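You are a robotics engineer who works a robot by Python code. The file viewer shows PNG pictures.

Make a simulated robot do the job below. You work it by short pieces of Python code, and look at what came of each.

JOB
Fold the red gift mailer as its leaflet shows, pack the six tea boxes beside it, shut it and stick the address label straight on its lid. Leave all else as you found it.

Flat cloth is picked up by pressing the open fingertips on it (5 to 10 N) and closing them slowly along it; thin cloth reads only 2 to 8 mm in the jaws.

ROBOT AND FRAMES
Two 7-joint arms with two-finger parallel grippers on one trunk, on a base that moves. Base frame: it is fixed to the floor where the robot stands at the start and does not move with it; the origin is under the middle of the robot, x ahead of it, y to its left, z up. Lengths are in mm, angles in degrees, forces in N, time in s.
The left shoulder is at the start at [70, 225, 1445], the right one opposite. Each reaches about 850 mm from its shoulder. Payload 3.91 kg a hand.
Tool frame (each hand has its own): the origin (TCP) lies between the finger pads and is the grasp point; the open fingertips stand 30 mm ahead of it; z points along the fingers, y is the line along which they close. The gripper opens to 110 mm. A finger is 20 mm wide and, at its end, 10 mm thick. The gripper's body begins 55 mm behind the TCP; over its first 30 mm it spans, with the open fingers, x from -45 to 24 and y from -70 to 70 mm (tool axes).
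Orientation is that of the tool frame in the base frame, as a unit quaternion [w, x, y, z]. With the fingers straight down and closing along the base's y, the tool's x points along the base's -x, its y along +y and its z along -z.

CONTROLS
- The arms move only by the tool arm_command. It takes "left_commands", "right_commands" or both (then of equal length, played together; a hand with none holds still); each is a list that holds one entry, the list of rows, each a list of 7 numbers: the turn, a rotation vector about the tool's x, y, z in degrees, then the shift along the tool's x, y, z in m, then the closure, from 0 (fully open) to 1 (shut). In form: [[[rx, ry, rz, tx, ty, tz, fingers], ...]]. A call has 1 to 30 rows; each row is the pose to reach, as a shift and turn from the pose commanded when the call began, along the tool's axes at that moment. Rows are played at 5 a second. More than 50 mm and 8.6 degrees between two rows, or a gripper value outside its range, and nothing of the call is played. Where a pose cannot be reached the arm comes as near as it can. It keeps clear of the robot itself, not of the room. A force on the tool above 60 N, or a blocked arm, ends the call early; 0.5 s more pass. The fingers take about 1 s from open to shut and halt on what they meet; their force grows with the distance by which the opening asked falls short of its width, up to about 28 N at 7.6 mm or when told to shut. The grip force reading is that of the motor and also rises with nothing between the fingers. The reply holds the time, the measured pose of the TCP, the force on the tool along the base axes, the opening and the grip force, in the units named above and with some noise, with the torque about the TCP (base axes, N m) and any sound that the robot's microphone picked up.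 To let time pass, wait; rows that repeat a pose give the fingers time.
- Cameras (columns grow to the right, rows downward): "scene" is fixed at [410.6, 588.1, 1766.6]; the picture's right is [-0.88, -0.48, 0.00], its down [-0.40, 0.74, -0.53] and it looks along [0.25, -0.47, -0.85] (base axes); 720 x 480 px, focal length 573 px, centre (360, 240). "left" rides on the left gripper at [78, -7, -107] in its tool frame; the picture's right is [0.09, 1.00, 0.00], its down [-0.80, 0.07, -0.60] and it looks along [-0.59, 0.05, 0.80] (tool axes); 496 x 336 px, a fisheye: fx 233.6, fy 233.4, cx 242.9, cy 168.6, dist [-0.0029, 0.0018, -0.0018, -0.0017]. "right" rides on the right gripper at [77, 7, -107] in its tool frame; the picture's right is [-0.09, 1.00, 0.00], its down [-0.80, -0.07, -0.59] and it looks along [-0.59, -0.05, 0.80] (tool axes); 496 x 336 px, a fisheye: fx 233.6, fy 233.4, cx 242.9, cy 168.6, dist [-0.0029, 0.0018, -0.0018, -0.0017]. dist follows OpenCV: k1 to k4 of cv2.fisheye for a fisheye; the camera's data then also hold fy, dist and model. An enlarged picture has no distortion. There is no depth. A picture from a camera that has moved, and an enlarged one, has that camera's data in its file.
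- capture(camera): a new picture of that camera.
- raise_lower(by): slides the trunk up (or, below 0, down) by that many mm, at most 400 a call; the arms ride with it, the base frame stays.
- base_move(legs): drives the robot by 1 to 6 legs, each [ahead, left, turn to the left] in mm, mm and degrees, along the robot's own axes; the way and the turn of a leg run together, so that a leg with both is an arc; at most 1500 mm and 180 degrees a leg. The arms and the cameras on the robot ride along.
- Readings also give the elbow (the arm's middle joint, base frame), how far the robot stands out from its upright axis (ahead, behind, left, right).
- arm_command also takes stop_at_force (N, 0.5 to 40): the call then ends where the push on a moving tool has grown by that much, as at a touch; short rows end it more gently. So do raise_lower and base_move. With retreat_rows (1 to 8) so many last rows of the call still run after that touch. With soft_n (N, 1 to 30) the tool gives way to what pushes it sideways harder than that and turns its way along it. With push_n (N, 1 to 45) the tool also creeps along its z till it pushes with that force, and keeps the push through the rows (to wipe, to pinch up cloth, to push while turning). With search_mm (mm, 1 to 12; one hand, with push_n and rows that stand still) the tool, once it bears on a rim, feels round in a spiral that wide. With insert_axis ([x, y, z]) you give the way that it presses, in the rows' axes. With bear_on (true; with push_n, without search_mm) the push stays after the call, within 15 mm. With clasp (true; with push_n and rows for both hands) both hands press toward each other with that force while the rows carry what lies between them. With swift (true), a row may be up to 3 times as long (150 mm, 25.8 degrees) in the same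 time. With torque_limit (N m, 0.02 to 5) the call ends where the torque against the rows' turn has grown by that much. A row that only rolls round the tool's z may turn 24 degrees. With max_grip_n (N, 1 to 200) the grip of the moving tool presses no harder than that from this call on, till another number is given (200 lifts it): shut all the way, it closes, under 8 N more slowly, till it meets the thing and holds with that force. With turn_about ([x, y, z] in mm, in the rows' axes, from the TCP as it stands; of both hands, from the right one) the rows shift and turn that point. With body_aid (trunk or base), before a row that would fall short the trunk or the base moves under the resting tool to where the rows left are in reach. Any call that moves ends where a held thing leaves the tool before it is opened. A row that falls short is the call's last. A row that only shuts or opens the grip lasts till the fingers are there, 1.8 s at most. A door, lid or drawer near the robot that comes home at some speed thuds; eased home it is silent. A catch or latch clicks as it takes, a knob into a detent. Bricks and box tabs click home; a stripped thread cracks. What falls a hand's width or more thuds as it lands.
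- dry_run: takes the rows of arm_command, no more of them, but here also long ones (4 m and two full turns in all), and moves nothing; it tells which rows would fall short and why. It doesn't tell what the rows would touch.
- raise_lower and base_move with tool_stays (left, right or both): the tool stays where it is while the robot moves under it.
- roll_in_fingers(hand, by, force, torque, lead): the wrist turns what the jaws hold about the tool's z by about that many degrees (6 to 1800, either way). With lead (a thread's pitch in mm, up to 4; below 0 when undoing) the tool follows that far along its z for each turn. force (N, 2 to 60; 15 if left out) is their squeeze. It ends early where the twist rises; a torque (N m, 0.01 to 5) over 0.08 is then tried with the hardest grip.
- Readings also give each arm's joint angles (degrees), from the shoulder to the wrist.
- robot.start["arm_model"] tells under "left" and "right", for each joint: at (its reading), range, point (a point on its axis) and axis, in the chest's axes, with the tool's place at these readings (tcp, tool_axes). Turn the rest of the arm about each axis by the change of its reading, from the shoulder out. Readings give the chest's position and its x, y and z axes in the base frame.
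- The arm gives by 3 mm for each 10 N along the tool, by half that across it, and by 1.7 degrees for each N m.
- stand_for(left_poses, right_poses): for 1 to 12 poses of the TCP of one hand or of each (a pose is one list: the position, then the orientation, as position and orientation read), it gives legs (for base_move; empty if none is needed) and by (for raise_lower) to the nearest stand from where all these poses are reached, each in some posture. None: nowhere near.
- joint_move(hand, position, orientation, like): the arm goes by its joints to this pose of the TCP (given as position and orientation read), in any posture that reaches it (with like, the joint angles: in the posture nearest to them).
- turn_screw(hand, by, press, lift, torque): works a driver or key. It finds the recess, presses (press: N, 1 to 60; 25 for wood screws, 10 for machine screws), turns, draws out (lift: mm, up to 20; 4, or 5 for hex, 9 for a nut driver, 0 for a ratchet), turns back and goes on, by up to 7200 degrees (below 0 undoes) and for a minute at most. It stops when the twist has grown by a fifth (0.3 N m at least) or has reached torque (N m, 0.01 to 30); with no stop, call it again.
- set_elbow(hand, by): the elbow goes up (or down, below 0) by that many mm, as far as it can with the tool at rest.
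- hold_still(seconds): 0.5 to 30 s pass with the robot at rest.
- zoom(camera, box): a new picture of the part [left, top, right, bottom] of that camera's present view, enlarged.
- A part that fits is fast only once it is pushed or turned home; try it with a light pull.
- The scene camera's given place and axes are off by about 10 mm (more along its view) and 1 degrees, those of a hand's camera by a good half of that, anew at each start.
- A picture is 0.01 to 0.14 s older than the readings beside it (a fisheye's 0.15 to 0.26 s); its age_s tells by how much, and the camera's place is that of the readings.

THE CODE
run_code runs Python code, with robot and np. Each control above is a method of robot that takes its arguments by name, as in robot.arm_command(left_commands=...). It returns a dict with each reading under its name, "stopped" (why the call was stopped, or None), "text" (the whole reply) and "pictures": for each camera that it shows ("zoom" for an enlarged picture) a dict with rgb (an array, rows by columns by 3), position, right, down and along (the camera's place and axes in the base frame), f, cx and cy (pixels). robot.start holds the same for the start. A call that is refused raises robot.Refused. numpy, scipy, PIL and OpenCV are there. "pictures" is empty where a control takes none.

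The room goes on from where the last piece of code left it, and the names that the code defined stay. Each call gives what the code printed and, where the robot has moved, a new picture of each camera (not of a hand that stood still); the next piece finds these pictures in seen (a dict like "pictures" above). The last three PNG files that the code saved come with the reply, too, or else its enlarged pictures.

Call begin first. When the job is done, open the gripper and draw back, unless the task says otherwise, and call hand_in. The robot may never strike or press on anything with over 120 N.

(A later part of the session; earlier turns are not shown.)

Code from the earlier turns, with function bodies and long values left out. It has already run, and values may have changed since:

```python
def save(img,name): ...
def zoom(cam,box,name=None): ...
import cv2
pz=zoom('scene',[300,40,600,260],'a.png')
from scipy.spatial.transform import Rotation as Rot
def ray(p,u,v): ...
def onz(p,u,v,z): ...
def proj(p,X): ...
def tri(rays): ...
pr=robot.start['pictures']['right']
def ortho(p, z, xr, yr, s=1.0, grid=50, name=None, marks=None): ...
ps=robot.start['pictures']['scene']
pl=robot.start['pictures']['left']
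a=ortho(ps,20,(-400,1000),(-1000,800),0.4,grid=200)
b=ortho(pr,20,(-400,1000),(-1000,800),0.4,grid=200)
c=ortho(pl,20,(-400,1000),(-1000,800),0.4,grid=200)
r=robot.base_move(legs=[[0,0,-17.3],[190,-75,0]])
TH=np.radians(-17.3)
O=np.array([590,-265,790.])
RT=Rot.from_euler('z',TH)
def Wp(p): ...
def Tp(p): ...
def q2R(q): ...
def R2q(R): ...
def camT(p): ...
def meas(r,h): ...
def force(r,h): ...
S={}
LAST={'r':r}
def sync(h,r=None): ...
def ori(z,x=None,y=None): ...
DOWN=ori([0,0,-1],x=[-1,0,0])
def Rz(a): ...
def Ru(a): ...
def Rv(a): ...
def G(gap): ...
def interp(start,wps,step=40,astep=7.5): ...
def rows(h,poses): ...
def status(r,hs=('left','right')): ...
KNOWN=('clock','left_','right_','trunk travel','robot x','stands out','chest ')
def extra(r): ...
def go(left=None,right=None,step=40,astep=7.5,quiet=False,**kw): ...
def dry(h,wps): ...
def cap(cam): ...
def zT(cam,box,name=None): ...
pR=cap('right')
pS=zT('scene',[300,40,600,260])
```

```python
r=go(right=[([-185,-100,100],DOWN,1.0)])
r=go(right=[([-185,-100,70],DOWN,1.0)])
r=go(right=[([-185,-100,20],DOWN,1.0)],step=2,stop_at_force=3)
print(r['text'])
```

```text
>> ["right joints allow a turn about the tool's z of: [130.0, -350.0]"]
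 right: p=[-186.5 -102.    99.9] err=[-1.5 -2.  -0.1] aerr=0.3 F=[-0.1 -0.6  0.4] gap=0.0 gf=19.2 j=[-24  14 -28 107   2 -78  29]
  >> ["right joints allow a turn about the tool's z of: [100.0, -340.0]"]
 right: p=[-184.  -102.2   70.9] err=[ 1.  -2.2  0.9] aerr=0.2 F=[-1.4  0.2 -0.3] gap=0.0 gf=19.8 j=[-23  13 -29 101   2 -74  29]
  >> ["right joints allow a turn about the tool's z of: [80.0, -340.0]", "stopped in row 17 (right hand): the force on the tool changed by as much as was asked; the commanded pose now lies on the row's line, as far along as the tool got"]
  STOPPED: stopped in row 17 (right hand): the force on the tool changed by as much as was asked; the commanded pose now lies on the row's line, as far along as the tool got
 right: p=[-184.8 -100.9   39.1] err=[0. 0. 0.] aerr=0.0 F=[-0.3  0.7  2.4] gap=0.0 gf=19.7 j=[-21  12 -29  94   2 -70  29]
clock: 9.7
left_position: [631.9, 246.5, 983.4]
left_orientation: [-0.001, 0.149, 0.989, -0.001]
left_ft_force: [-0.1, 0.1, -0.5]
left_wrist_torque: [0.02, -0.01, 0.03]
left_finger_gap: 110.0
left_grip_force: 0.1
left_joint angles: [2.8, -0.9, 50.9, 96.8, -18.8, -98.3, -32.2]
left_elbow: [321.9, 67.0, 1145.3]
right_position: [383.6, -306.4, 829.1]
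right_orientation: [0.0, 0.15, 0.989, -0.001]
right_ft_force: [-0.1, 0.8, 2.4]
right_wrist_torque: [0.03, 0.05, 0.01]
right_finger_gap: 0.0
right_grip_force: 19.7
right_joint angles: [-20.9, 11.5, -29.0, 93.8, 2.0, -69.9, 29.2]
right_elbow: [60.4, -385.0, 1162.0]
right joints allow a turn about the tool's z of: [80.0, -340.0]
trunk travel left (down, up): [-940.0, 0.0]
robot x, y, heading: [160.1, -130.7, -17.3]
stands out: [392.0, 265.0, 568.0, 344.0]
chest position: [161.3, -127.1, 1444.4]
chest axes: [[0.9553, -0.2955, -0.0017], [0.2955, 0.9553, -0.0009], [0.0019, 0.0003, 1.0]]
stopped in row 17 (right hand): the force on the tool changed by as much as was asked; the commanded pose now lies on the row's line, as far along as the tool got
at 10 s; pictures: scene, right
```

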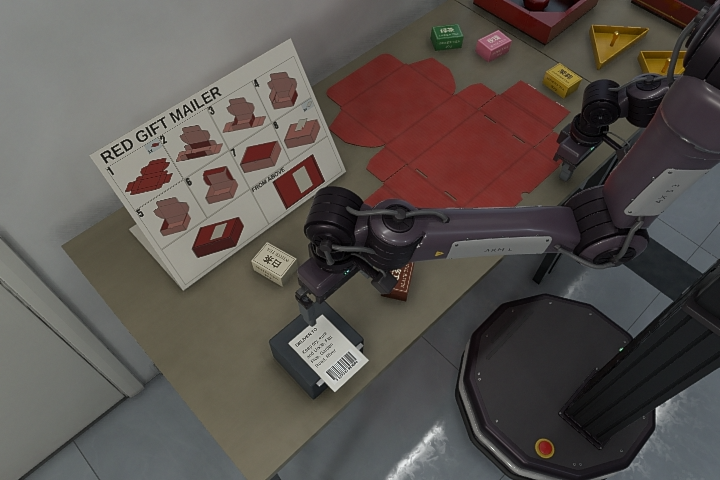

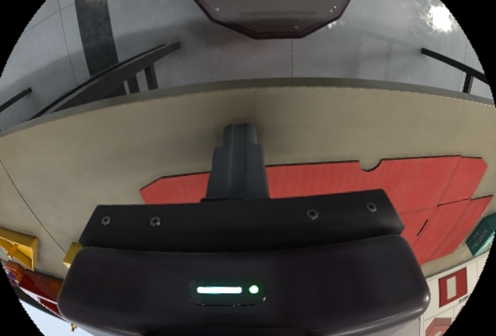

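```python
ps_=[meas(robot.hold_still(seconds=0.5),'right')[0] for i in range(5)]; print(np.array(ps_), np.std(ps_,0))
def reorigin(newO,newTH=None):
    global O,RT,TH
    w={h:(Wp(S[h][0]),RT*S[h][1]) for h in S}
    O=np.array(newO,float)
    if newTH is not None: TH=newTH; RT=Rot.from_euler('z',TH)
    for h in S: S[h][0]=Tp(w[h][0]); S[h][1]=RT.inv()*w[h][1]
reorigin([590,-265,799.5])
zT('right',[330,120,420,210],'a.png');zT('right',[130,130,230,230],'b.png');zT('right',[180,100,300,220],'c.png')
```

```text
[[-184.8 -100.9   39.1]
 [-184.8 -100.9   39.1]
 [-184.8 -100.9   39.1]
 [-184.8 -100.9   39.1]
 [-184.8 -100.9   39.1]] [0. 0. 0.]
at 12 s; pictures: scene, a.png, b.png, c.png
```

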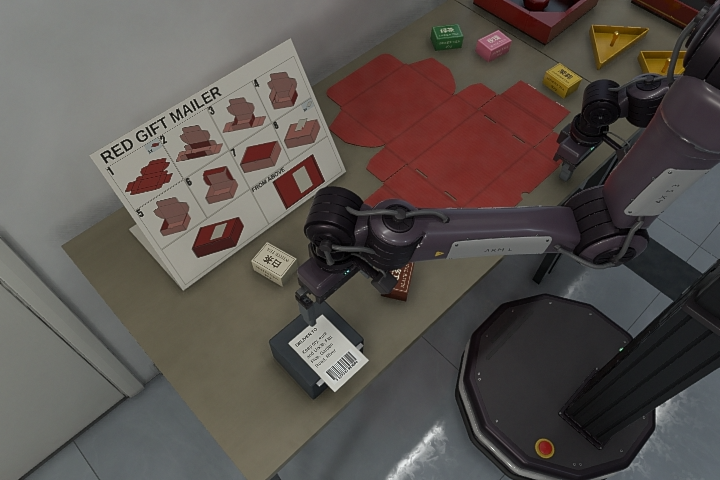

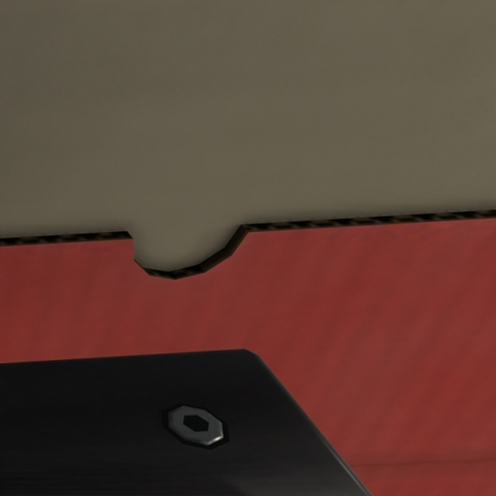

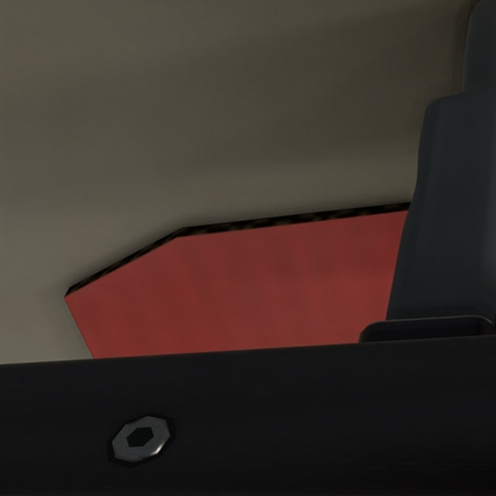

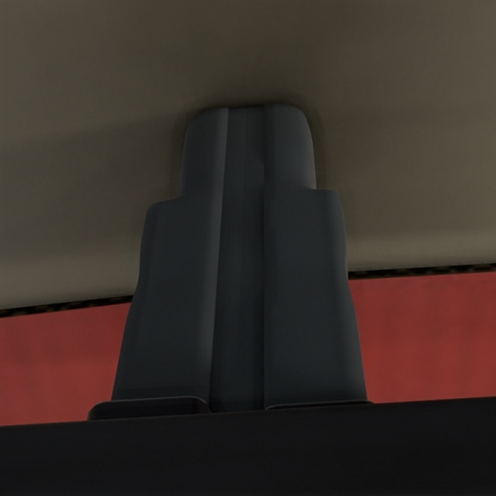

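```python
views=[]
def grab(h):
    r=robot.capture(camera=h); p=camT(r['pictures'][h]); 
    rr=r if h+'_position' in r else LAST['r']
    views.append((h,p,meas(rr,h)))
go(right=[([-185,-100,120],DOWN,0.0)],quiet=True)
for pos,R in (([-100,-60,200],DOWN),([40,-40,220],DOWN),([0,-170,170],Rz(60)*DOWN),([60,-150,220],Rz(100)*DOWN),([-40,20,170],Rz(-45)*DOWN),([-60,-100,140],Rv(-20)*DOWN)):
    r=go(right=[(pos,R,0.0)],quiet=True); r=robot.hold_still(seconds=0.5); LAST['r']=r; status(r,['right']); grab('right')
go(right=[([-150,-330,200],DOWN,0.0)],quiet=True)
for pos,R in (([-100,60,200],DOWN),([30,40,220],DOWN),([0,170,170],Rz(-60)*DOWN),([20,130,220],Rz(-100)*DOWN),([-40,-20,170],Rz(45)*DOWN),([-60,100,140],Rv(-20)*DOWN)):
    r=go(left=[(pos,R,0.0)],quiet=True); r=robot.hold_still(seconds=0.5); LAST['r']=r; status(r,['left']); grab('left')
save(np.vstack([np.hstack([v[1]['rgb'] for v in views[i:i+3]]) for i in range(0,12,3)]),'a.png')
print(robot.capture(camera='left').keys())
```

```text
right: p=[-100.2  -59.8  200.9] err=[-0.2  0.2  0.9] aerr=0.1 F=[ 0.4 -0.5  0.4] gap=110.2 gf=0.1 j=[  -9    6  -30  111    2 -100   28]
 right: p=[ 38.6 -40.3 219.6] err=[-1.4 -0.3 -0.4] aerr=0.1 F=[0.6 1.1 0.1] gap=110.2 gf=0.0 j=[  14   -6  -23   86    1 -101   22]
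 right: p=[ 30.3 -67.6 210.1] err=[ 30.3 102.4  40.1] aerr=47.6 F=[ 0.3 -0.1 -0.7] gap=110.2 gf=0.0 j=[  11   -7  -13   88  -23 -101   24]
 right: p=[ 30.3 -67.4 210. ] err=[-29.7  82.6 -10. ] aerr=87.6 F=[ 0.7  0.4 -0.5] gap=110.2 gf=0.1 j=[  11   -7  -13   88  -23 -101   24]
 right: p=[ 80.2 -35.  196.4] err=[120.2 -55.   26.4] aerr=14.0 F=[ 0.6 -0.  -0.5] gap=110.2 gf=0.0 j=[ 21  -8 -20  72   0 -95  53]
 right: p=[  90.4 -158.1  164.6] err=[150.4 -58.1  24.6] aerr=14.3 F=[0.2 0.2 0.1] gap=110.2 gf=0.0 j=[  8   7  -8  86 -30 -70  25]
 left: p=[-108.3  292.7  192.6] err=[ -8.3 232.7  -7.4] aerr=0.2 F=[ 0.3 -0.2 -0.3] gap=110.0 gf=0.1 j=[ -18    7   -1  115   42 -100  -38]
 left: p=[-108.5  292.8  192.6] err=[-138.5  252.8  -27.4] aerr=0.2 F=[0.4 0.2 0.9] gap=110.0 gf=0.1 j=[ -18    7   -1  115   42 -100  -38]
 left: p=[-138.   422.9  141.9] err=[-138.   252.9  -28.1] aerr=0.3 F=[-0.5 -0.1 -0.3] gap=110.0 gf=0.1 j=[ -11   -8   36  104    8  -91 -105]
 left: p=[-117.3  382.6  194.6] err=[-137.3  252.6  -25.4] aerr=0.1 F=[-0.  -0.5 -0.1] gap=110.0 gf=0.0 j=[ -12   -8   31  113   -4  -99 -128]
 left: p=[-177.4  233.2  142.4] err=[-137.4  253.2  -27.6] aerr=0.4 F=[ 0.5 -0.5 -0.2] gap=110.0 gf=0.0 j=[-28   1 -12 115  63 -85  -7]
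 left: p=[-197.4  351.6  112.7] err=[-137.4  251.6  -27.3] aerr=0.3 F=[-0.2 -0.5 -0.4] gap=110.0 gf=0.0 j=[-42  -1  29 113 -39 -48  15]
dict_keys(['stopped', 'text', 'taken', 'pictures'])
at 45 s; pictures: scene, right, left, a.png
```

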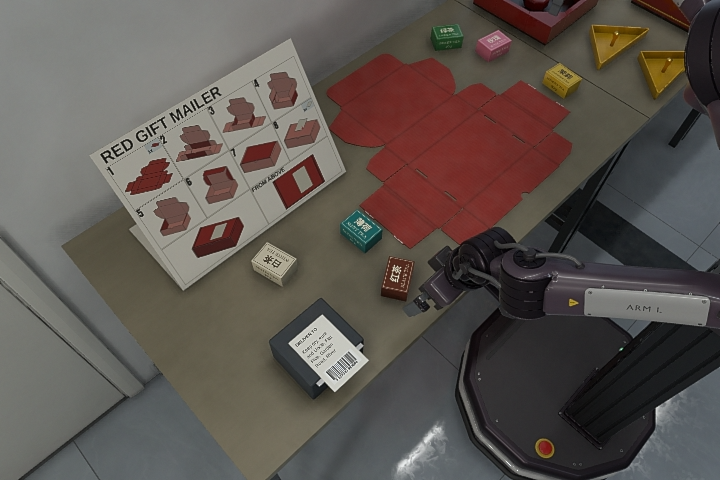

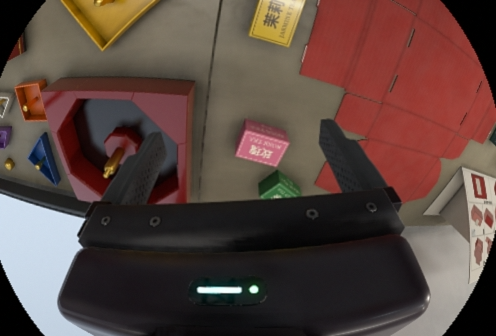

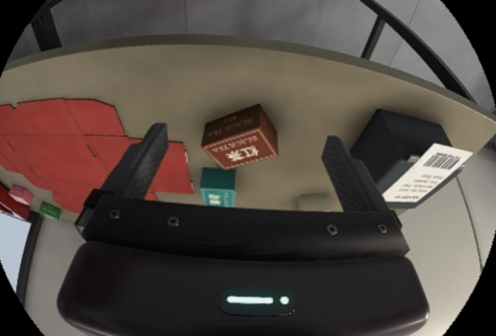

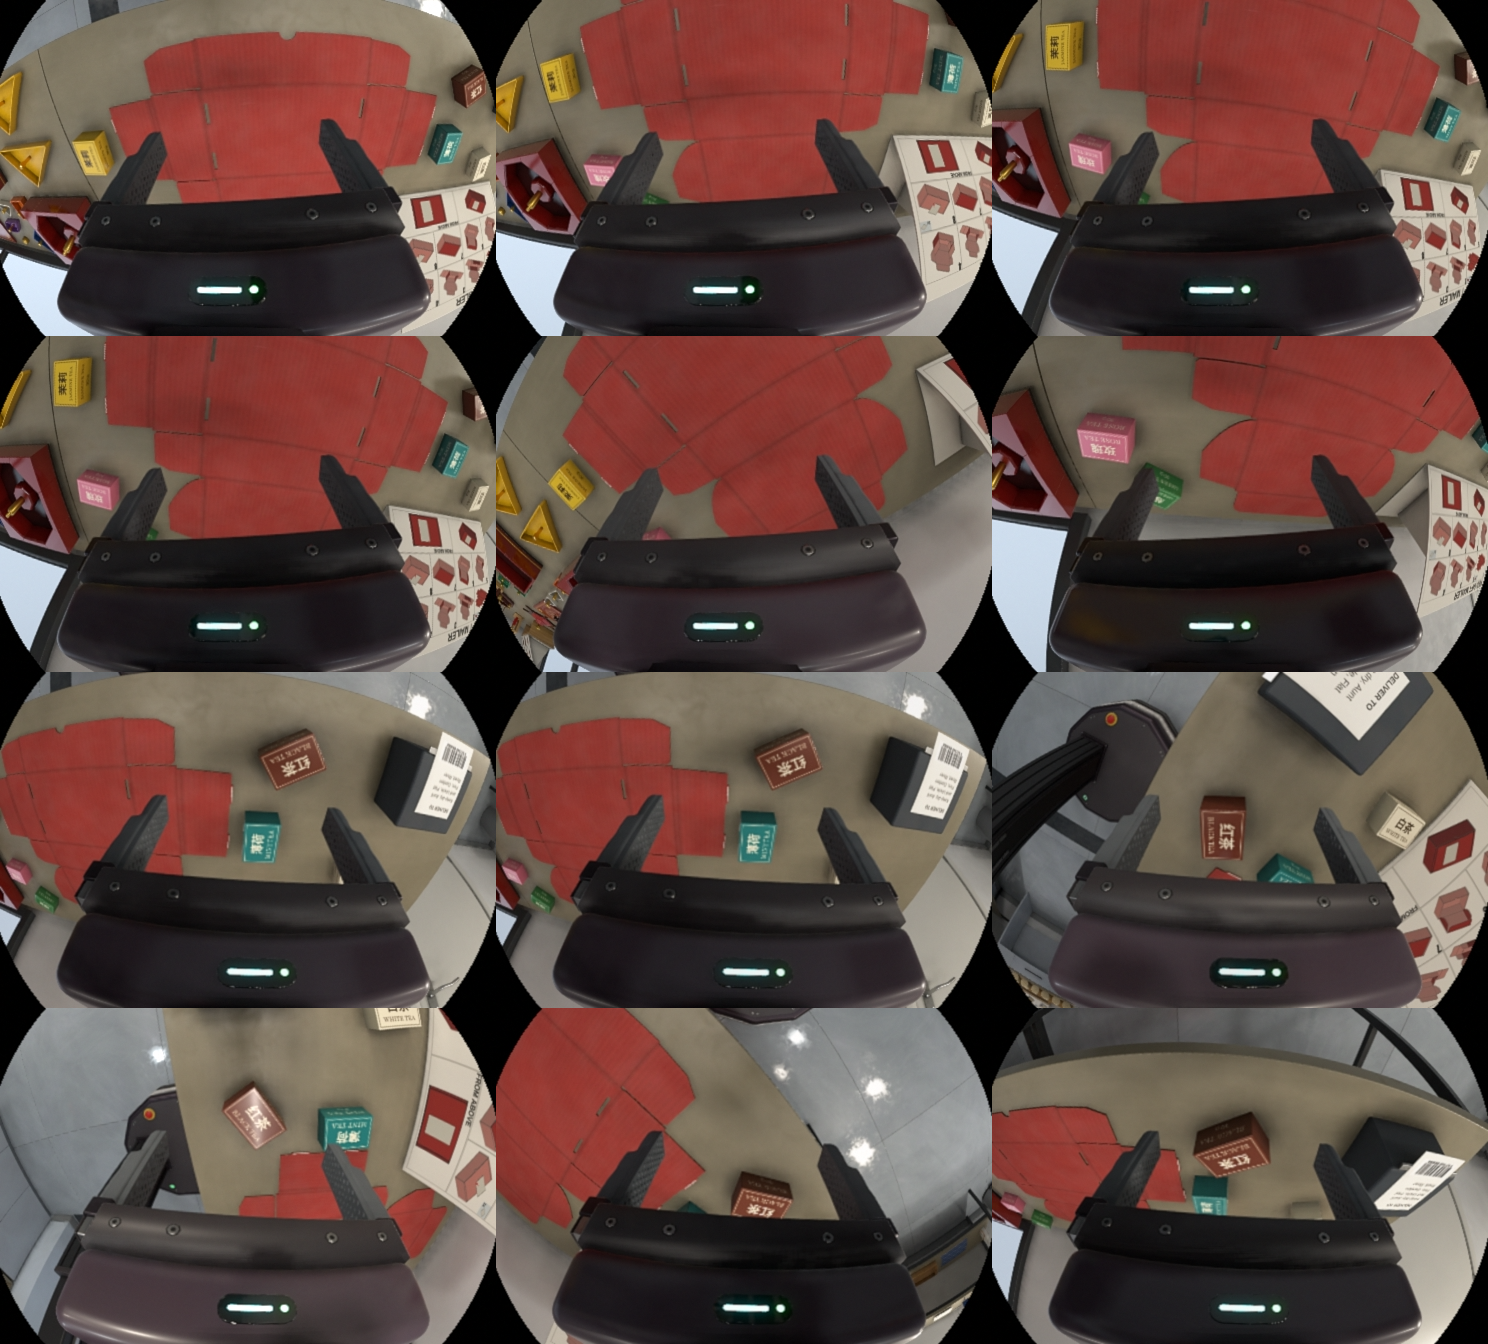

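```python
r=robot.hold_still(seconds=0.5); LAST['r']=r
sync('left');sync('right'); status(r); print(r['text'])
print(dry('left',[([-100,60,200],DOWN)]))
print(dry('right',[([0,-170,170],DOWN),([0,-170,170],Rz(60)*DOWN)]))
```

```text
left: p=[-197.4  351.5  112.7] err=[0. 0. 0.] aerr=0.0 F=[0.9 0.2 0.3] gap=110.0 gf=0.0 j=[-42  -1  29 113 -39 -48  15]
 right: p=[  65.9 -357.7  213.6] err=[0. 0. 0.] aerr=0.0 F=[ 0.3 -0.3  1.3] gap=110.2 gf=0.0 j=[ 16   2  24  85 -19 -97 -19]
clock: 45.7
left_position: [506.1, 129.3, 912.2]
left_orientation: [0.173, 0.146, 0.974, -0.027]
left_ft_force: [0.9, -0.1, 0.3]
left_mean force: [-0.28, -0.4, -0.21]
left_wrist_torque: [-0.01, 0.01, 0.01]
left_finger_gap: 110.0
left_grip_force: 0.0
left_joint angles: [-41.6, -1.3, 29.2, 113.0, -38.6, -47.5, 14.8]
left_elbow: [118.0, 125.9, 1208.8]
right_position: [546.6, -626.1, 1013.1]
right_orientation: [0.035, 0.027, 0.999, 0.0]
right_ft_force: [0.2, -0.4, 1.3]
right_mean force: [0.11, -0.31, 0.43]
right_wrist_torque: [0.0, 0.02, -0.01]
right_finger_gap: 110.2
right_grip_force: 0.0
right_joint angles: [15.7, 1.7, 24.2, 84.7, -18.9, -96.8, -19.3]
right_elbow: [248.9, -409.4, 1164.5]
trunk travel left (down, up): [-940.0, 0.0]
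robot x, y, heading: [160.1, -130.6, -17.3]
stands out: [560.0, 265.0, 418.0, 434.0]
chest position: [162.0, -128.7, 1445.3]
chest axes: [[0.9553, -0.2955, -0.002], [0.2955, 0.9553, 0.0], [0.0019, -0.0006, 1.0]]
stops so far: 1
every row is in reach
every row is in reach
at 46 s; pictures: scene
```

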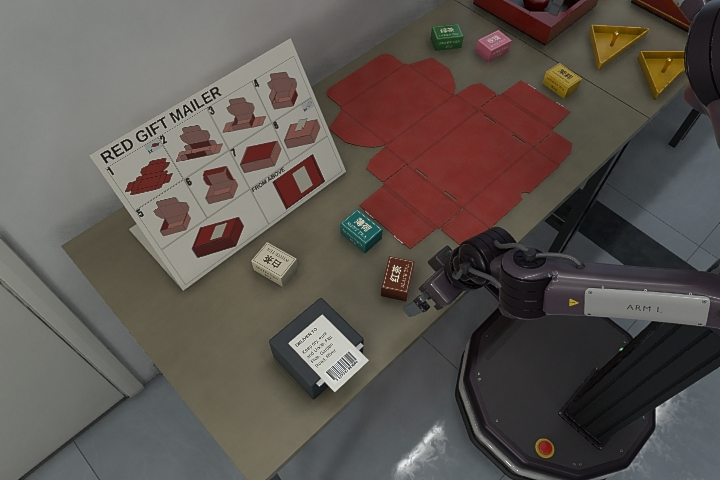

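```python
class Short(Exception): pass
def extra(r):
    return [l for l in r['text'].split('\n') if l.strip() and not l.startswith(KNOWN) and 'joints allow a turn' not in l and not l.startswith('stops so far')]
def go(left=None,right=None,step=40,astep=7.5,quiet=False,tol=8,**kw):
    P={}
    if left is not None: P['left']=interp(S['left'],left,step,astep)
    if right is not None: P['right']=interp(S['right'],right,step,astep)
    n=max(len(v) for v in P.values())
    for h in P: P[h]=P[h]+[P[h][-1]]*(n-len(P[h]))
    for i in range(0,n,30):
        a={h+'_commands':[rows(h,P[h][i:i+30])] for h in P}
        r=robot.arm_command(**a,**kw); LAST['r']=r
        ex=extra(r)
        if ex: print('  >>',ex)
        for h in P: S[h]=list(P[h][i:i+30][-1])
        if r['stopped']:
            for h in P: sync(h,r)
            if 'stop_at_force' not in kw and 'torque_limit' not in kw:
                status(r,P.keys()); raise Short('stopped: '+str(r['stopped']))
            break
        if 'push_n' in kw or 'soft_n' in kw:
            for h in P: sync(h,r)
            continue
        bad=[h for h in P if np.linalg.norm(meas(r,h)[0]-S[h][0])>tol or np.degrees((meas(r,h)[1].inv()*S[h][1]).magnitude())>max(4,tol/2)]
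        if bad or any('short' in l for l in ex):
            status(r,P.keys())
            for h in P: sync(h,r)
            raise Short('fell short '+str(bad))
    if not quiet: status(r,P.keys())
    return r
try:
    go(left=[([-150,330,200],DOWN)])
    go(left=[([-100,60,200],DOWN)])
except Short as e: print(e)
```

```text
left: p=[-148.6  329.4  199.6] err=[ 1.4 -0.6 -0.4] aerr=0.2 F=[ 0.5  0.1 -1. ] gap=110.0 gf=0.0 j=[  8  74 -39 118 -69 -28 119]
 left: p=[-99.3  59.3 200.2] err=[ 0.7 -0.7  0.2] aerr=0.3 F=[ 0.   0.3 -0.5] gap=110.0 gf=0.1 j=[ 64  26 -96 103 -78 -26 166]
at 53 s; pictures: scene, left
```

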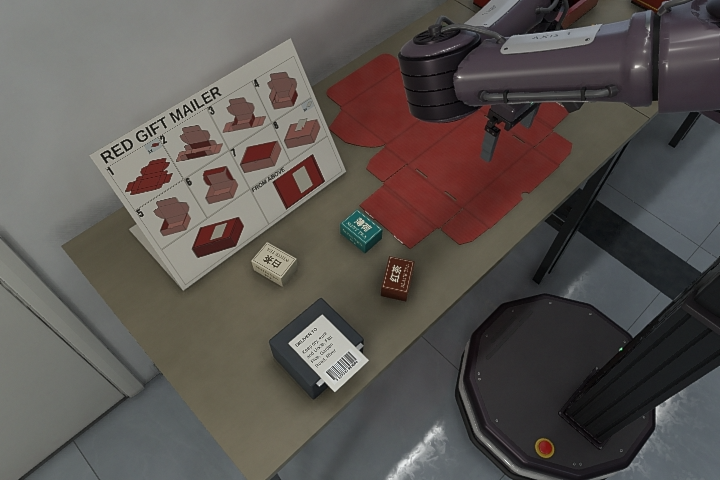

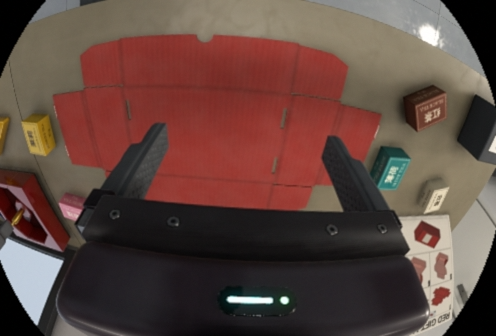

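```python
AM=robot.start['arm_model']
def fk_chest(h,q,allp=False):
    m=AM[h]; R=np.eye(3); t=np.zeros(3); pts=[];axs=[]
    for i in range(7):
        a=np.array(m['axis'][i],float);a/=np.linalg.norm(a); p=np.array(m['point'][i],float)
        pts.append(R@p+t); axs.append(R@a)
        Ri=Rot.from_rotvec(a*np.radians(q[i]-m['at'][i])).as_matrix()
        t=R@(p-Ri@p)+t; R=R@Ri
    P=R@np.array(m['tcp'])+t; M=R@np.array(m['tool_axes']).T
    return (P,M,np.array(pts),np.array(axs)) if allp else (P,M)
def chest(r=None):
    r=r or LAST['r']; return Tp(r['chest position']), RT.inv().as_matrix()@np.array(r['chest axes'])
r=LAST['r']
cp,cM=chest()
for h in ('left','right'):
    P,M=fk_chest(h,r[h+'_joint angles']); print(h,cM@P+cp,meas(r,h)[0], cM.T@P+cp)
print(cM,cp)
grab('left')
try:
    for pos,R in (([30,40,220],DOWN),([0,120,150],Rz(-30)*DOWN),([-40,60,130],Rv(-20)*DOWN)):
        r=go(left=[(pos,R,0.0)],step=30,astep=5); r=robot.hold_still(seconds=0.5); LAST['r']=r;  grab('left')
except Short as e: print(e)
```

```text
left [-191.1  243.5  202.7] [-99.3  59.3 200.2] [-131.7 -147.   200.2]
right [182.2  -8.5 219.1] [  65.7 -359.2  212.9] [-232.9 -585.9  214.5]
[[ 0.8 -0.6 -0. ]
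 [ 0.6  0.8 -0. ]
 [ 0.  -0.   1. ]] [-446.4    2.   643.4]
 left: p=[ 30.8  38.7 219.3] err=[ 0.8 -1.3 -0.7] aerr=0.4 F=[-0.5 -0.4  0. ] gap=110.0 gf=0.0 j=[ 73  15 -96  76 -76 -13 150]
 left: p=[ -0.7 120.2 148.4] err=[-0.7  0.2 -1.6] aerr=0.3 F=[ 0.5 -0.2  0.8] gap=110.0 gf=0.1 j=[  71   26 -107   83  -62  -14  115]
 left: p=[-41.1  59.9 130.2] err=[-1.1 -0.1  0.2] aerr=0.4 F=[-0.3 -0.2 -0.5] gap=110.0 gf=0.1 j=[  60   25 -106   94  -51  -47  149]
at 60 s; pictures: scene, left
```

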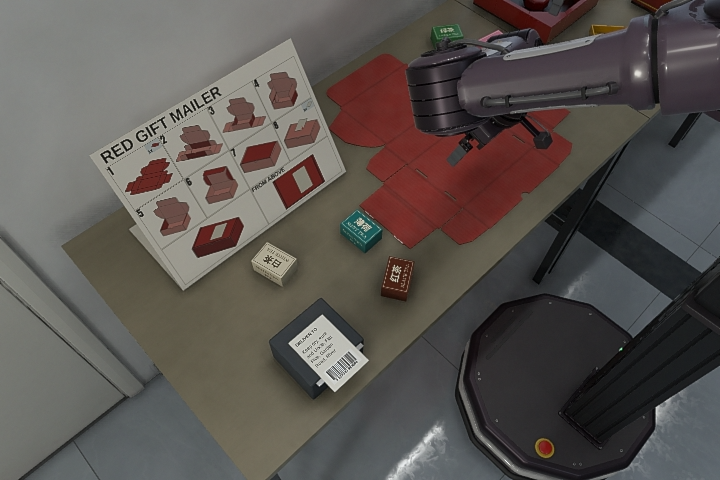

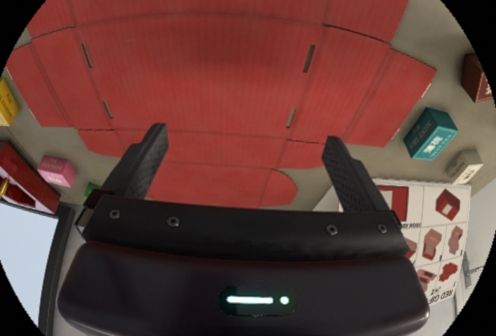

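```python
def chest(r=None):
    r=r or LAST['r']; return Tp(r['chest position']), RT.inv().as_matrix()@np.array(r['chest axes']).T
cp,cM=chest()
for h in ('left','right'):
    P,M=fk_chest(h,LAST['r'][h+'_joint angles']); print(h,cM@P+cp,meas(LAST['r'],h)[0])
from scipy.optimize import least_squares
pzT=camT(pz)
def redness(im):
    f=im.astype(np.float32)+2; return ((f[...,0]-f[...,1])/(f.sum(-1))).astype(np.float32)
def patch(p,c,half,s=2.0,z=3):
    a=np.arange(-half*s,half*s+1)/s
    V,U=np.meshgrid(c[1]-a,c[0]-a); P=np.stack([U,V,np.full_like(U,z)],-1)
    uv=proj(p,P).astype(np.float32); H,W=p['rgb'].shape[:2]
    ok=(uv[...,0].min()>1)&(uv[...,0].max()<W-2)&(uv[...,1].min()>1)&(uv[...,1].max()<H-2)
    if '_red' not in p: p['_red']=redness(p['rgb'])
    return cv2.remap(p['_red'],uv[...,0],uv[...,1],cv2.INTER_LINEAR),ok
im=ortho(pzT,3,(-230,400),(-400,400),1.5,name='a.png')
```

```text
left [-43.2  60.8 129.9] [-41.1  60.  130. ]
right [  62.7 -358.9  213.8] [  66.  -358.7  213.6]
at 60 s; pictures: a.png
```

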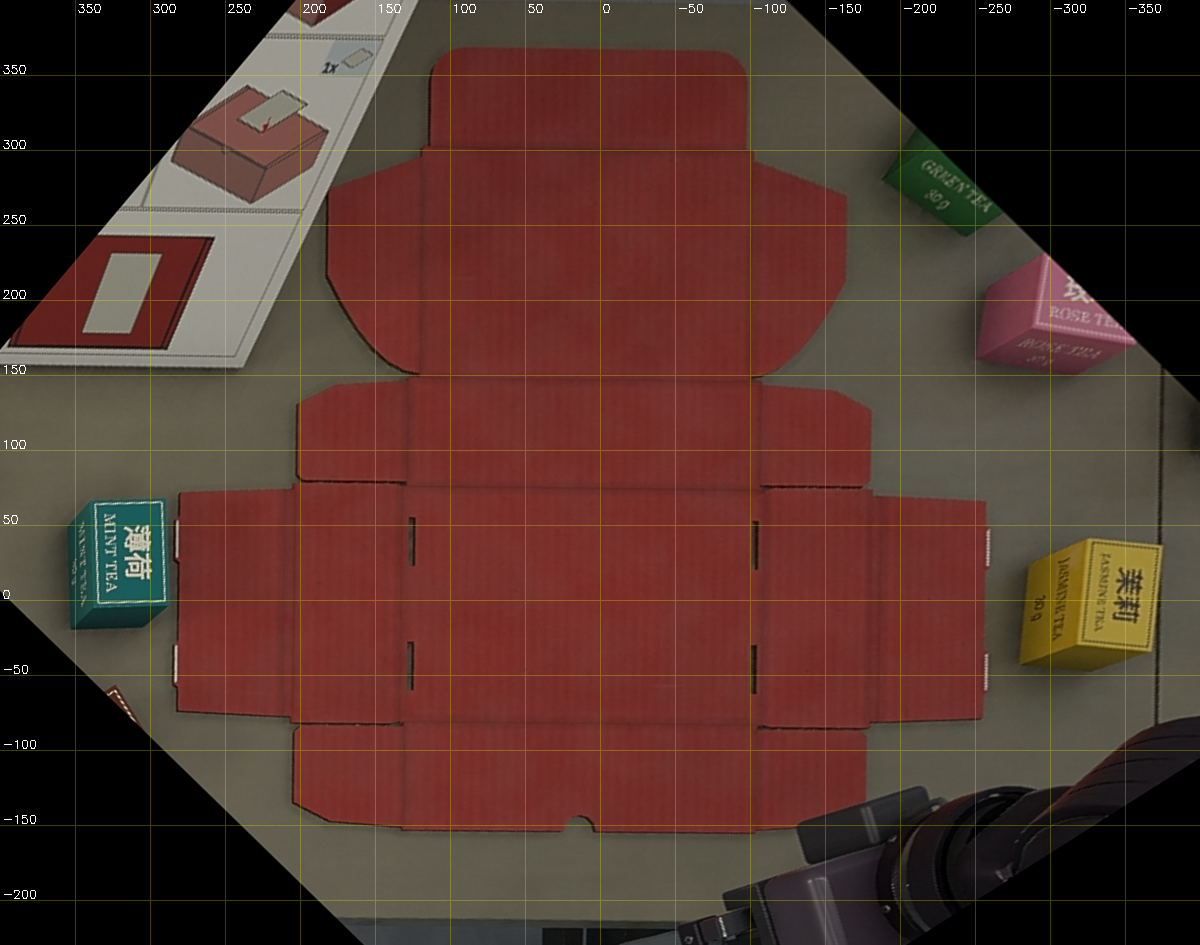

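```python
px=[(412,541),(410,666),(755,546),(754,670),(578,828),(180,493),(177,710),(985,502),(982,718),(293,803),(297,405),(870,410),(329,190),(846,198),(424,150),(750,155),(435,58),(740,62),(415,376),(758,378),(292,722),(870,726),(295,484),(872,490),(330,822),(838,392)]
LM=np.array([[400-y/1.5,400-x/1.5] for x,y in px])
obs=[]
for vi,(h,p,_) in enumerate(views):
    for li,c in enumerate(LM):
        half=14 if li>3 else 22
        t,ok=patch(pzT,c,half); b,ok2=patch(p,c,half+14)
        if not ok: continue
        t=cv2.GaussianBlur(t,(0,0),1.5)
        res=cv2.matchTemplate(b,t,cv2.TM_CCOEFF_NORMED); _,mx,_,loc=cv2.minMaxLoc(res)
        x,y=loc
        if mx<0.85 or min(x,y)<1 or max(x,y)>res.shape[0]-2: continue
        dx=0.5*(res[y,x-1]-res[y,x+1])/(res[y,x-1]-2*res[y,x]+res[y,x+1]); dy=0.5*(res[y-1,x]-res[y+1,x])/(res[y-1,x]-2*res[y,x]+res[y+1,x])
        cc=np.array([c[0]-(y+dy-28)/2,c[1]-(x+dx-28)/2,3])
        uv=proj(p,cc)
        if not(8<uv[0]<488 and 8<uv[1]<195): continue
        obs.append((vi,li,uv))
print(len(obs),[sum(o[0]==i for o in obs) for i in range(len(views))])
def corr(p,x):
    M=np.column_stack([p['right'],p['down'],p['along']])
    q=dict(p); q['position']=np.array(p['position'])+M@x[:3]
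    M2=M@Rot.from_rotvec(np.radians(x[3:6])).as_matrix()
    q['right'],q['down'],q['along']=M2.T; return q
sobs=[proj(pzT,[*c,3]) for c in LM]
def resid(x):
    C={'left':x[0:6],'right':x[6:12],'scene':x[12:18]}; L=np.c_[x[18:].reshape(-1,2),np.full(len(LM),3.)]
    cams=[corr(p,C[h]) for h,p,_ in views]; out=[]
    for vi,li,uv in obs: out+=list((proj(cams[vi],L[li])-uv)/0.6)
    sc=corr(pzT,C['scene']); out+=list(((proj(sc,L)-np.array(sobs))/0.7).ravel())
    out+=list(x[0:3]/5)+list(x[3:6]/.6)+list(x[6:9]/5)+list(x[9:12]/.6)+list(x[12:15]/12)+list(x[15:18]/1.)
    return np.array(out)
sol=least_squares(resid,np.r_[np.zeros(18),LM.ravel()],loss='soft_l1')
np.set_printoptions(precision=2)
x=sol.x; print(x[:18].reshape(3,6)); rr=resid(x)[:2*len(obs)].reshape(-1,2)*0.6; print(np.median(np.abs(rr)),np.sqrt((rr**2).mean()))
for i in range(len(views)): 
    m=[k for k,o in enumerate(obs) if o[0]==i]
    if m: print(i,views[i][0],len(m),np.median(rr[m],0),rr[m].std(0))
np.set_printoptions(precision=1)
print(np.c_[LM,x[18:].reshape(-1,2)])
CAL={'left':x[0:6],'right':x[6:12],'scene':x[12:18]}
```

```text
129 [4, 13, 1, 1, 14, 0, 13, 13, 0, 6, 6, 8, 13, 14, 9, 14]
[[ -0.03   1.31  -4.98  -0.22  -0.83  -0.04]
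 [  1.2    5.72  -5.23  -0.32  -0.07  -0.43]
 [-11.13  -0.95  -9.52   0.09   0.83  -0.35]]
0.27724947838841274 0.6421067890826023
0 right 4 [-0.18 -0.05] [0.41 0.26]
1 right 13 [-0.3  -0.44] [0.81 0.47]
2 right 1 [0.08 0.16] [0. 0.]
3 right 1 [0.05 0.15] [0. 0.]
4 right 14 [0.5 0.3] [0.69 1.05]
6 left 13 [0.03 0.02] [0.25 0.16]
7 left 13 [0.08 0.1 ] [0.23 0.15]
9 left 6 [-0.83  0.27] [0.15 0.63]
10 left 6 [-1.04  0.22] [0.58 0.36]
11 left 8 [0.24 0.01] [0.64 0.37]
12 left 13 [0.53 0.09] [0.39 0.14]
13 left 14 [ 0.3  -0.14] [0.7  0.26]
14 left 9 [-0.4   0.19] [0.3  0.21]
15 left 14 [ 0.29 -0.44] [0.73 0.32]
[[  39.3  125.3   39.1  115.4]
 [ -44.   126.7  -45.5  116.6]
 [  36.  -103.3   36.5 -119.2]
 [ -46.7 -102.7  -46.8 -119.2]
 [-152.    14.7 -154.7    1.2]
 [  71.3  280.    70.3  272.8]
 [ -73.3  282.   -75.2  274.8]
 [  65.3 -256.7   66.2 -276.6]
 [ -78.7 -254.7  -79.8 -275.6]
 [-135.3  204.7 -137.8  195.6]
 [ 130.   202.   130.   193.7]
 [ 126.7 -180.   127.6 -197. ]
 [ 273.3  180.7  273.7  172. ]
 [ 268.  -164.   270.4 -179.6]
 [ 300.   117.3  300.5  107.8]
 [ 296.7 -100.   298.8 -113.8]
 [ 361.3  110.   362.   100.9]
 [ 358.7  -93.3  361.1 -106.6]
 [ 149.3  123.3  149.4  113.4]
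 [ 148.  -105.3  148.8 -119.7]
 [ -81.3  205.3  -83.4  196.4]
 [ -84.  -180.   -85.5 -198.9]
 [  77.3  203.3   76.6  195. ]
 [  73.3 -181.3   74.2 -198.2]
 [-148.   180.  -150.8  170.2]
 [ 138.7 -158.7  140.  -174.6]]
at 60 s; pictures: none, as the robot has not moved
```

```python
def camW(q):
    p=dict(q); p['position']=Wp(q['position'])
    for k in ('right','down','along'): p[k]=RT.apply(q[k])
    return p
viewsW=[(h,camW(p)) for h,p,_ in views]
reorigin(Wp([-4.3,-1.6,0]),TH+np.radians(-0.45))
def cal(p,cam): return corr(camT(p),CAL[cam])
def cap(cam): return cal(robot.capture(camera=cam)['pictures'][cam],cam)
def zT(cam,box,name=None): return cal(zoom(cam,box,name),cam)
viewsC=[(h,cal(p,h)) for h,p in viewsW]
ortho(cal(pz,'scene'),3,(-180,390),(-20,300),3,grid=20,name='a.png')
print(O,np.degrees(TH))
L=np.array([Tp(Rot.from_euler('z',np.radians(-17.3)).apply([*l,3])+[590,-265,799.5]) for l in x[18:].reshape(-1,2)]); print(L[:,:2])
```

```text
[ 585.4 -265.2  799.5] -17.750000000000004
[[  42.5  117.4]
 [ -42.1  117.8]
 [  41.8 -117.2]
 [ -41.6 -117.9]
 [-150.4    1.6]
 [  72.4  275. ]
 [ -73.1  275.8]
 [  72.7 -274.5]
 [ -73.3 -274.6]
 [-135.   196.2]
 [ 132.8  196.3]
 [ 133.5 -194.3]
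 [ 276.6  175.8]
 [ 276.1 -175.9]
 [ 304.   111.8]
 [ 304.  -109.9]
 [ 365.4  105.4]
 [ 366.2 -102.2]
 [ 152.8  116.2]
 [ 154.  -116.9]
 [ -80.6  197.4]
 [ -79.6 -198. ]
 [  79.4  197.3]
 [  80.  -196. ]
 [-147.8  170.7]
 [ 145.7 -171.9]]
at 60 s; pictures: a.png
```

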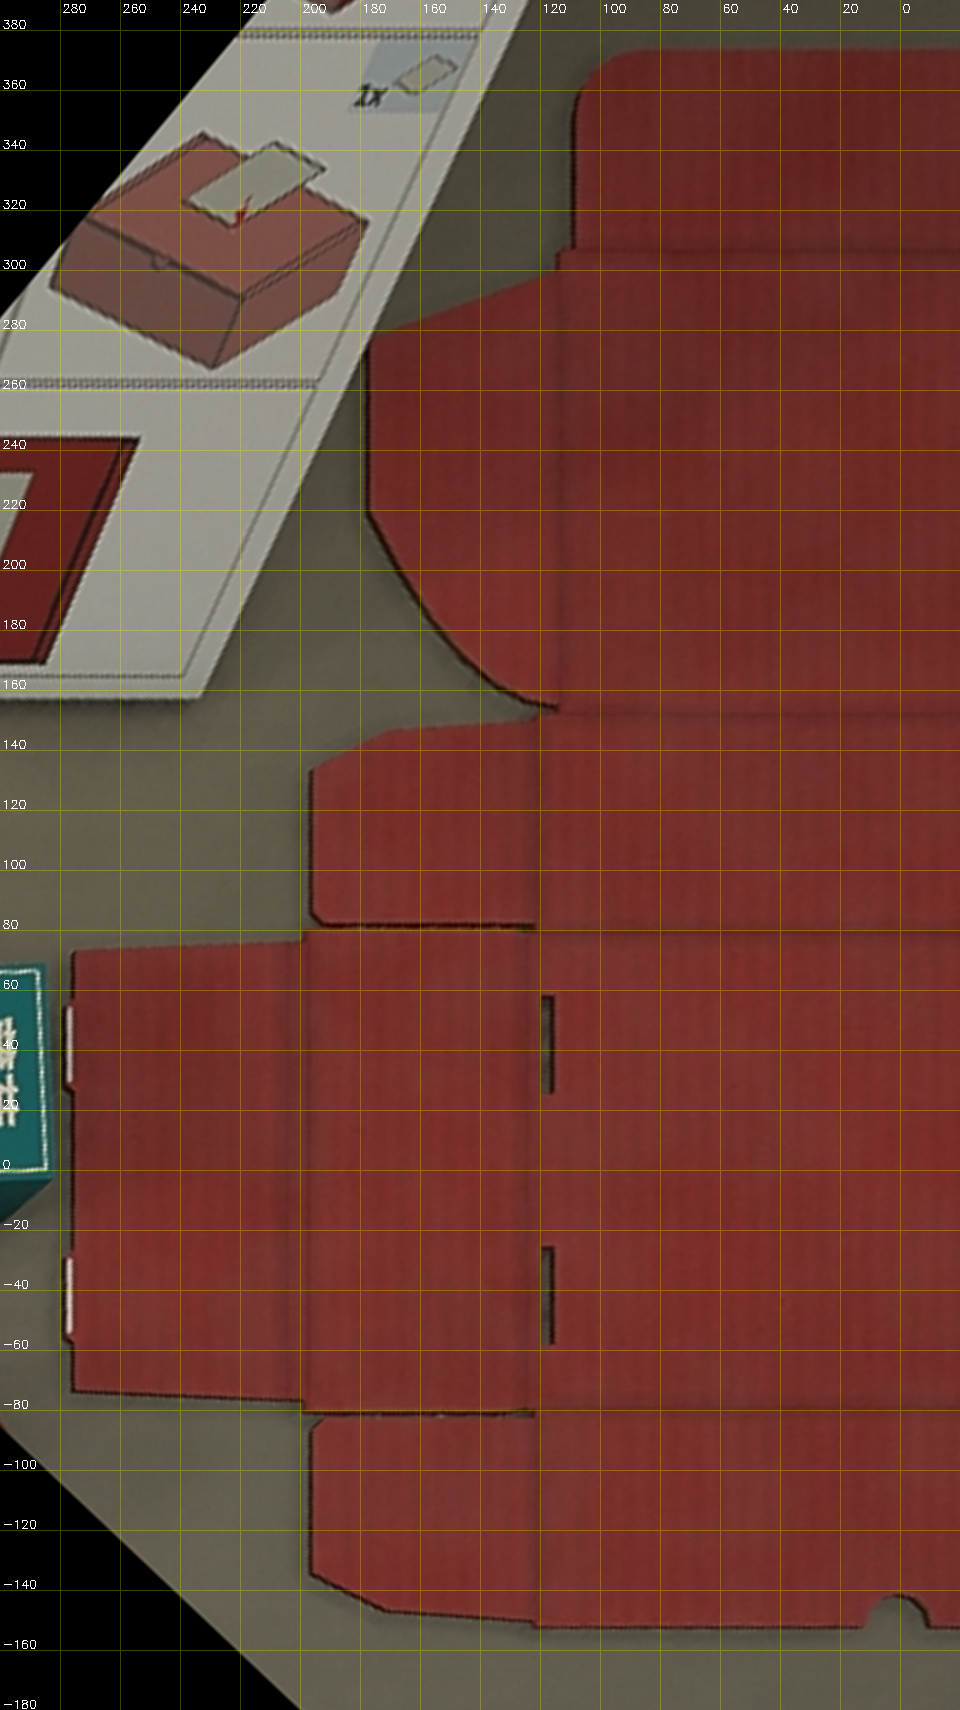

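```python
try:
    r=go(left=[([-60,200,130],Rz(-20)*DOWN)],step=30,astep=5)
    r=go(right=[([-100,-200,150],DOWN),([-100,-150,150],Ru(45)*Rz(45)*DOWN)],step=30,astep=5)
except Short as e: print(e)
zT('scene',[330,60,570,260],'a.png')
```

```text
left: p=[-60.9 201.7 128.8] err=[-0.9  1.7 -1.2] aerr=0.5 F=[-0.8  0.7 -0.1] gap=110.0 gf=0.1 j=[  68   43 -112   96  -55  -19  120]
  >> ["stopped in row 2 (right hand): the arm was blocked (arm near the robot's body); the commanded pose is now the measured one"]
 right: p=[  67.3 -350.2  211.4] err=[0. 0. 0.] aerr=0.0 F=[ 0.4  0.8 -0.3] gap=110.2 gf=0.0 j=[ 14   1  24  87 -19 -97 -19]
stopped: stopped in row 2 (right hand): the arm was blocked (arm near the robot's body); the commanded pose is now the measured one
at 63 s; pictures: scene, right, left, a.png
```

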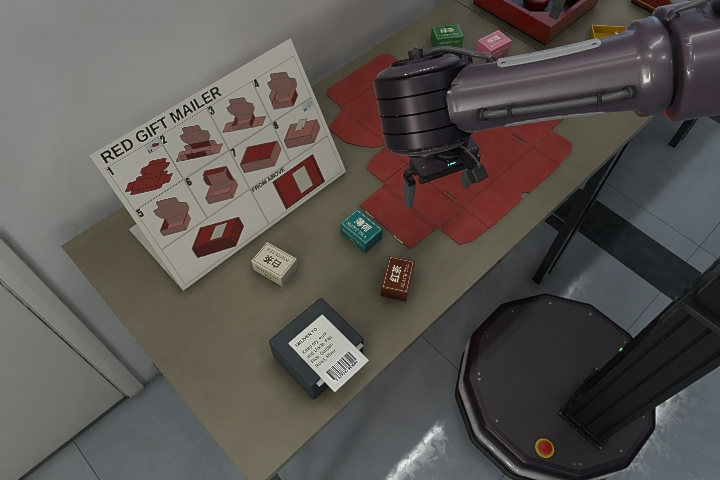

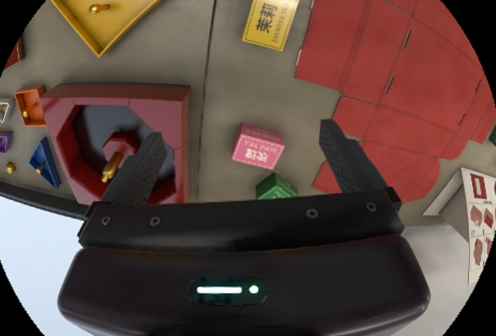

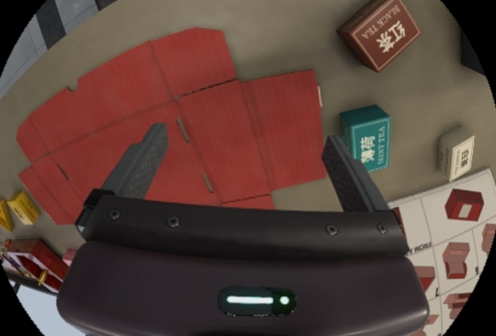

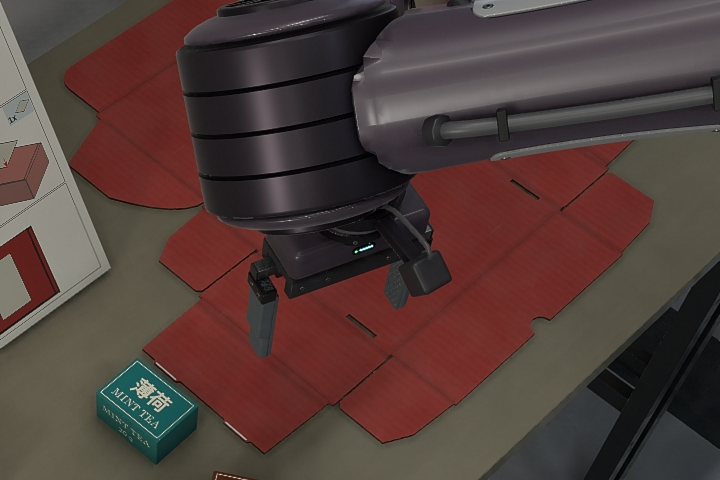

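```python
def ik(h,p,R,q0,dz=0,w=0.02,cp_=None,center=0.0):
    cp,cM=chest(); cp=cp+[0,0,dz] if cp_ is None else cp_
    pt=cM.T@(np.array(p,float)-cp); Mt=cM.T@R.as_matrix()
    rg=np.array(AM[h]['range']); q=np.clip(np.array(q0,float),rg[:,0]+1,rg[:,1]-1)
    for it in range(60):
        P,M,pts,axs=fk_chest(h,q,True)
        e=np.r_[(pt-P)/200,Rot.from_matrix(Mt@M.T).as_rotvec()]
        J=np.vstack([np.cross(axs,P-pts).T/200,axs.T])
        mid=rg.mean(1);half=(rg[:,1]-rg[:,0])/2; n=(q-mid)/half
        Wt=1/(1+30*np.maximum(0,np.abs(n)-0.8)*5)
        Jw=J*Wt; Ji=(Wt[:,None]*Jw.T)@np.linalg.inv(Jw@Jw.T+1e-3*np.eye(6))
        dq=Ji@e
        if center: 
            g=-center*n**5; dq+=g-np.linalg.pinv(J)@(J@g)
        dq*=min(1,0.3/max(np.abs(dq).max(),1e-9))
        q=np.clip(q+np.degrees(dq),rg[:,0],rg[:,1])
        if np.abs(dq).max()<1e-4: break
    P,M,pts,axs=fk_chest(h,q,True)
    err=np.linalg.norm(pt-P)+200*Rot.from_matrix(Mt@M.T).magnitude()
    marg=np.min(np.minimum(q-rg[:,0],rg[:,1]-q))
    return q,err,marg,(cM@pts.T).T+cp
def family(h,p,R,dz=0,n=30,seed=0):
    rs=np.random.RandomState(seed); rg=np.array(AM[h]['range']); out=[]
    for i in range(n):
        q,e,m,pts=ik(h,p,R,rs.uniform(rg[:,0]*0.8,rg[:,1]*0.8),dz)
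        if e<2: out.append((pts[3][2],q,m,pts))
    out.sort(key=lambda a:a[0]); return out
for z,q,m,pts in family('right',[-150,-50,40],DOWN,n=50): print(np.round(q),round(m),pts[3])
print()
for z,q,m,pts in family('right',[50,-200,40],DOWN,n=40): print(np.round(q),round(m),pts[3])
```

```text
[-12.   9. -37.  89.   1. -74.  37.] 32 [-418.  -259.4  349.6]
[-13.   8. -36.  89.   5. -74.  33.] 31 [-421.6 -254.3  349.6]
[-10.  11. -38.  89.  -9. -74.  48.] 34 [-407.5 -271.1  349.7]
[ -7.  13. -39.  88. -19. -73.  60.] 36 [-393.  -282.6  350.3]
[ -5.  15. -41.  88. -24. -72.  66.] 38 [-384.6 -287.8  350.8]
[-18. -14. -24.  84.  49. -63. -26.] 9 [-446.5 -144.8  364.8]
[-19. -16. -22.  84.  51. -62. -30.] 7 [-446.6 -133.9  368.2]
[-19. -17. -21.  84.  51. -61. -31.] 6 [-446.6 -131.7  369. ]
[-19. -19. -20.  83.  52. -60. -34.] 4 [-446.4 -123.8  371.7]
[ 15.  22. -63.  83. -53. -60. 111.] 31 [-286.9 -322.1  372.8]
[-19. -19. -19.  83.  53. -59. -35.] 4 [-446.2 -119.5  373.3]
[-19. -20. -19.  83.  53. -59. -35.] 3 [-446.2 -119.   373.5]
[-19. -20. -19.  83.  53. -59. -36.] 3 [-446.1 -117.8  374. ]
[ 17.  23. -64.  83. -53. -59. 113.] 31 [-282.1 -322.9  374.7]
[ 17.  23. -65.  83. -53. -58. 114.] 31 [-279.5 -323.4  375.7]
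[-19. -21. -18.  83.  53. -58. -37.] 2 [-445.8 -113.3  375.7]
[-19. -21. -18.  83.  53. -58. -37.] 2 [-445.8 -113.1  375.8]
[-19. -22. -16.  83.  54. -57. -39.] 1 [-445.3 -106.9  378.3]
[ 19.  23. -67.  83. -54. -57. 116.] 30 [-272.8 -324.4  378.4]
[ 19.  23. -67.  83. -54. -57. 116.] 30 [-272.1 -324.5  378.7]
[-19. -23. -16.  83.  54. -57. -40.] 0 [-445.1 -105.3  379. ]
[-19. -23. -16.  83.  54. -57. -40.] 0 [-444.9 -103.4  379.8]
[ 21.  23. -70.  83. -55. -55. 119.] 29 [-262.9 -325.5  382.8]
[ 22.  23. -71.  83. -55. -55. 120.] 29 [-258.4 -325.9  384.8]
[ 25.  24. -75.  83. -55. -53. 123.] 29 [-248.5 -326.5  389.6]
[ 26.  24. -76.  83. -55. -52. 125.] 29 [-243.6 -326.6  392. ]
[  58.   15. -122.   84.  -47.  -27.  159.] 13 [-126.7 -281.9  479.3]

[ 13.  -2.  -2.  60.   5. -73.  -2.] 21 [-287.3 -213.5  356.2]
[ 13.  -3.  -1.  60.   8. -72.  -5.] 20 [-286.9 -209.2  356.6]
[ 14.   4.  -6.  59. -16. -72.  21.] 27 [-281.9 -241.9  358.1]
[ 14.   5.  -7.  59. -19. -71.  25.] 28 [-279.8 -246.3  359. ]
[ 14.  -7.   2.  58.  22. -71. -21.] 16 [-281.2 -188.8  360.2]
[ 14.  -7.   3.  58.  24. -70. -23.] 16 [-279.9 -185.8  361. ]
[ 14.  -8.   3.  58.  25. -70. -24.] 15 [-279.4 -184.8  361.3]
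[ 16. -11.   7.  56.  34. -68. -35.] 12 [-270.8 -169.5  366.9]
[ 18.  10. -14.  56. -36. -67.  45.] 33 [-261.9 -272.1  368.6]
[ 18. -13.  11.  54.  40. -65. -44.] 10 [-262.5 -157.8  372.7]
[ 21. -16.  17.  52.  46. -61. -52.] 7 [-251.9 -145.2  380.6]
[ 24.  16. -26.  51. -49. -58.  64.] 35 [-235.6 -296.6  386.1]
[ 26.  17. -30.  51. -51. -55.  68.] 33 [-228.9 -301.5  391.1]
[ 27.  18. -33.  50. -53. -53.  72.] 31 [-223.5 -305.2  395.4]
[ 26. -21.  29.  50.  53. -52. -66.] 2 [-232.4 -126.7  397. ]
[ 29.  19. -37.  49. -54. -50.  75.] 30 [-217.1 -309.2  400.6]
[ 27. -21.  32.  49.  54. -50. -68.] 2 [-228.2 -123.5  400.7]
[ 31.  20. -42.  49. -55. -47.  79.] 29 [-209.6 -313.4  407. ]
[ 32.  20. -44.  48. -56. -45.  81.] 28 [-206.7 -314.8  409.6]
[ 37.  22. -57.  48. -57. -37.  90.] 27 [-189.6 -321.7  425.4]
[ 41.  23. -65.  48. -57. -31.  96.] 27 [-178.3 -324.6  436.7]
[  70.   16. -138.   56.  -35.    9.  144.] 9 [-100.6 -291.7  532.1]
at 63 s; pictures: none, as the robot has not moved
```

```python
def jmove(h,p,R,like=None):
    kw=dict(hand=h,position=[float(a) for a in Wp(p)],orientation=R2q(RT*R))
    if like is not None: kw['like']=[float(a) for a in like]
    r=robot.joint_move(**kw); LAST['r']=r
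    ex=extra(r)
    if ex: print('  >>',ex)
    g=S[h][2]
    pm,Rm=meas(r,h)
    if not r['stopped'] and np.linalg.norm(pm-p)<4: S[h]=[np.array(p,float),R,g]
    else: sync(h,r); print('JMOVE OFF')
    status(r,[h]); return r
q,e,m,pts=ik('right',[-165,-150,140],DOWN,[20,35,-63,95,-53,-65,111]); print(q,e,m)
jmove('right',[-165,-150,140],DOWN,q)
go(left=[([45,55,90],DOWN,0.0)],step=30,astep=5)
```

```text
[ 12.   40.4 -50.4 109.6 -81.3 -55.3 134. ] 0.00010535586350893391 2.707682215574067
 right: p=[-164.5 -148.7  138.9] err=[ 0.5  1.3 -1.1] aerr=0.3 F=[-0.6 -0.2  0.2] gap=110.2 gf=0.1 j=[ 11  41 -50 110 -81 -56 133]
 left: p=[45.  55.1 89.7] err=[ 0.   0.1 -0.3] aerr=0.3 F=[-0.3  0.5  0.1] gap=110.0 gf=0.1 j=[  62    7 -104   52  -60  -12  134]
at 69 s; pictures: scene, right, left
```

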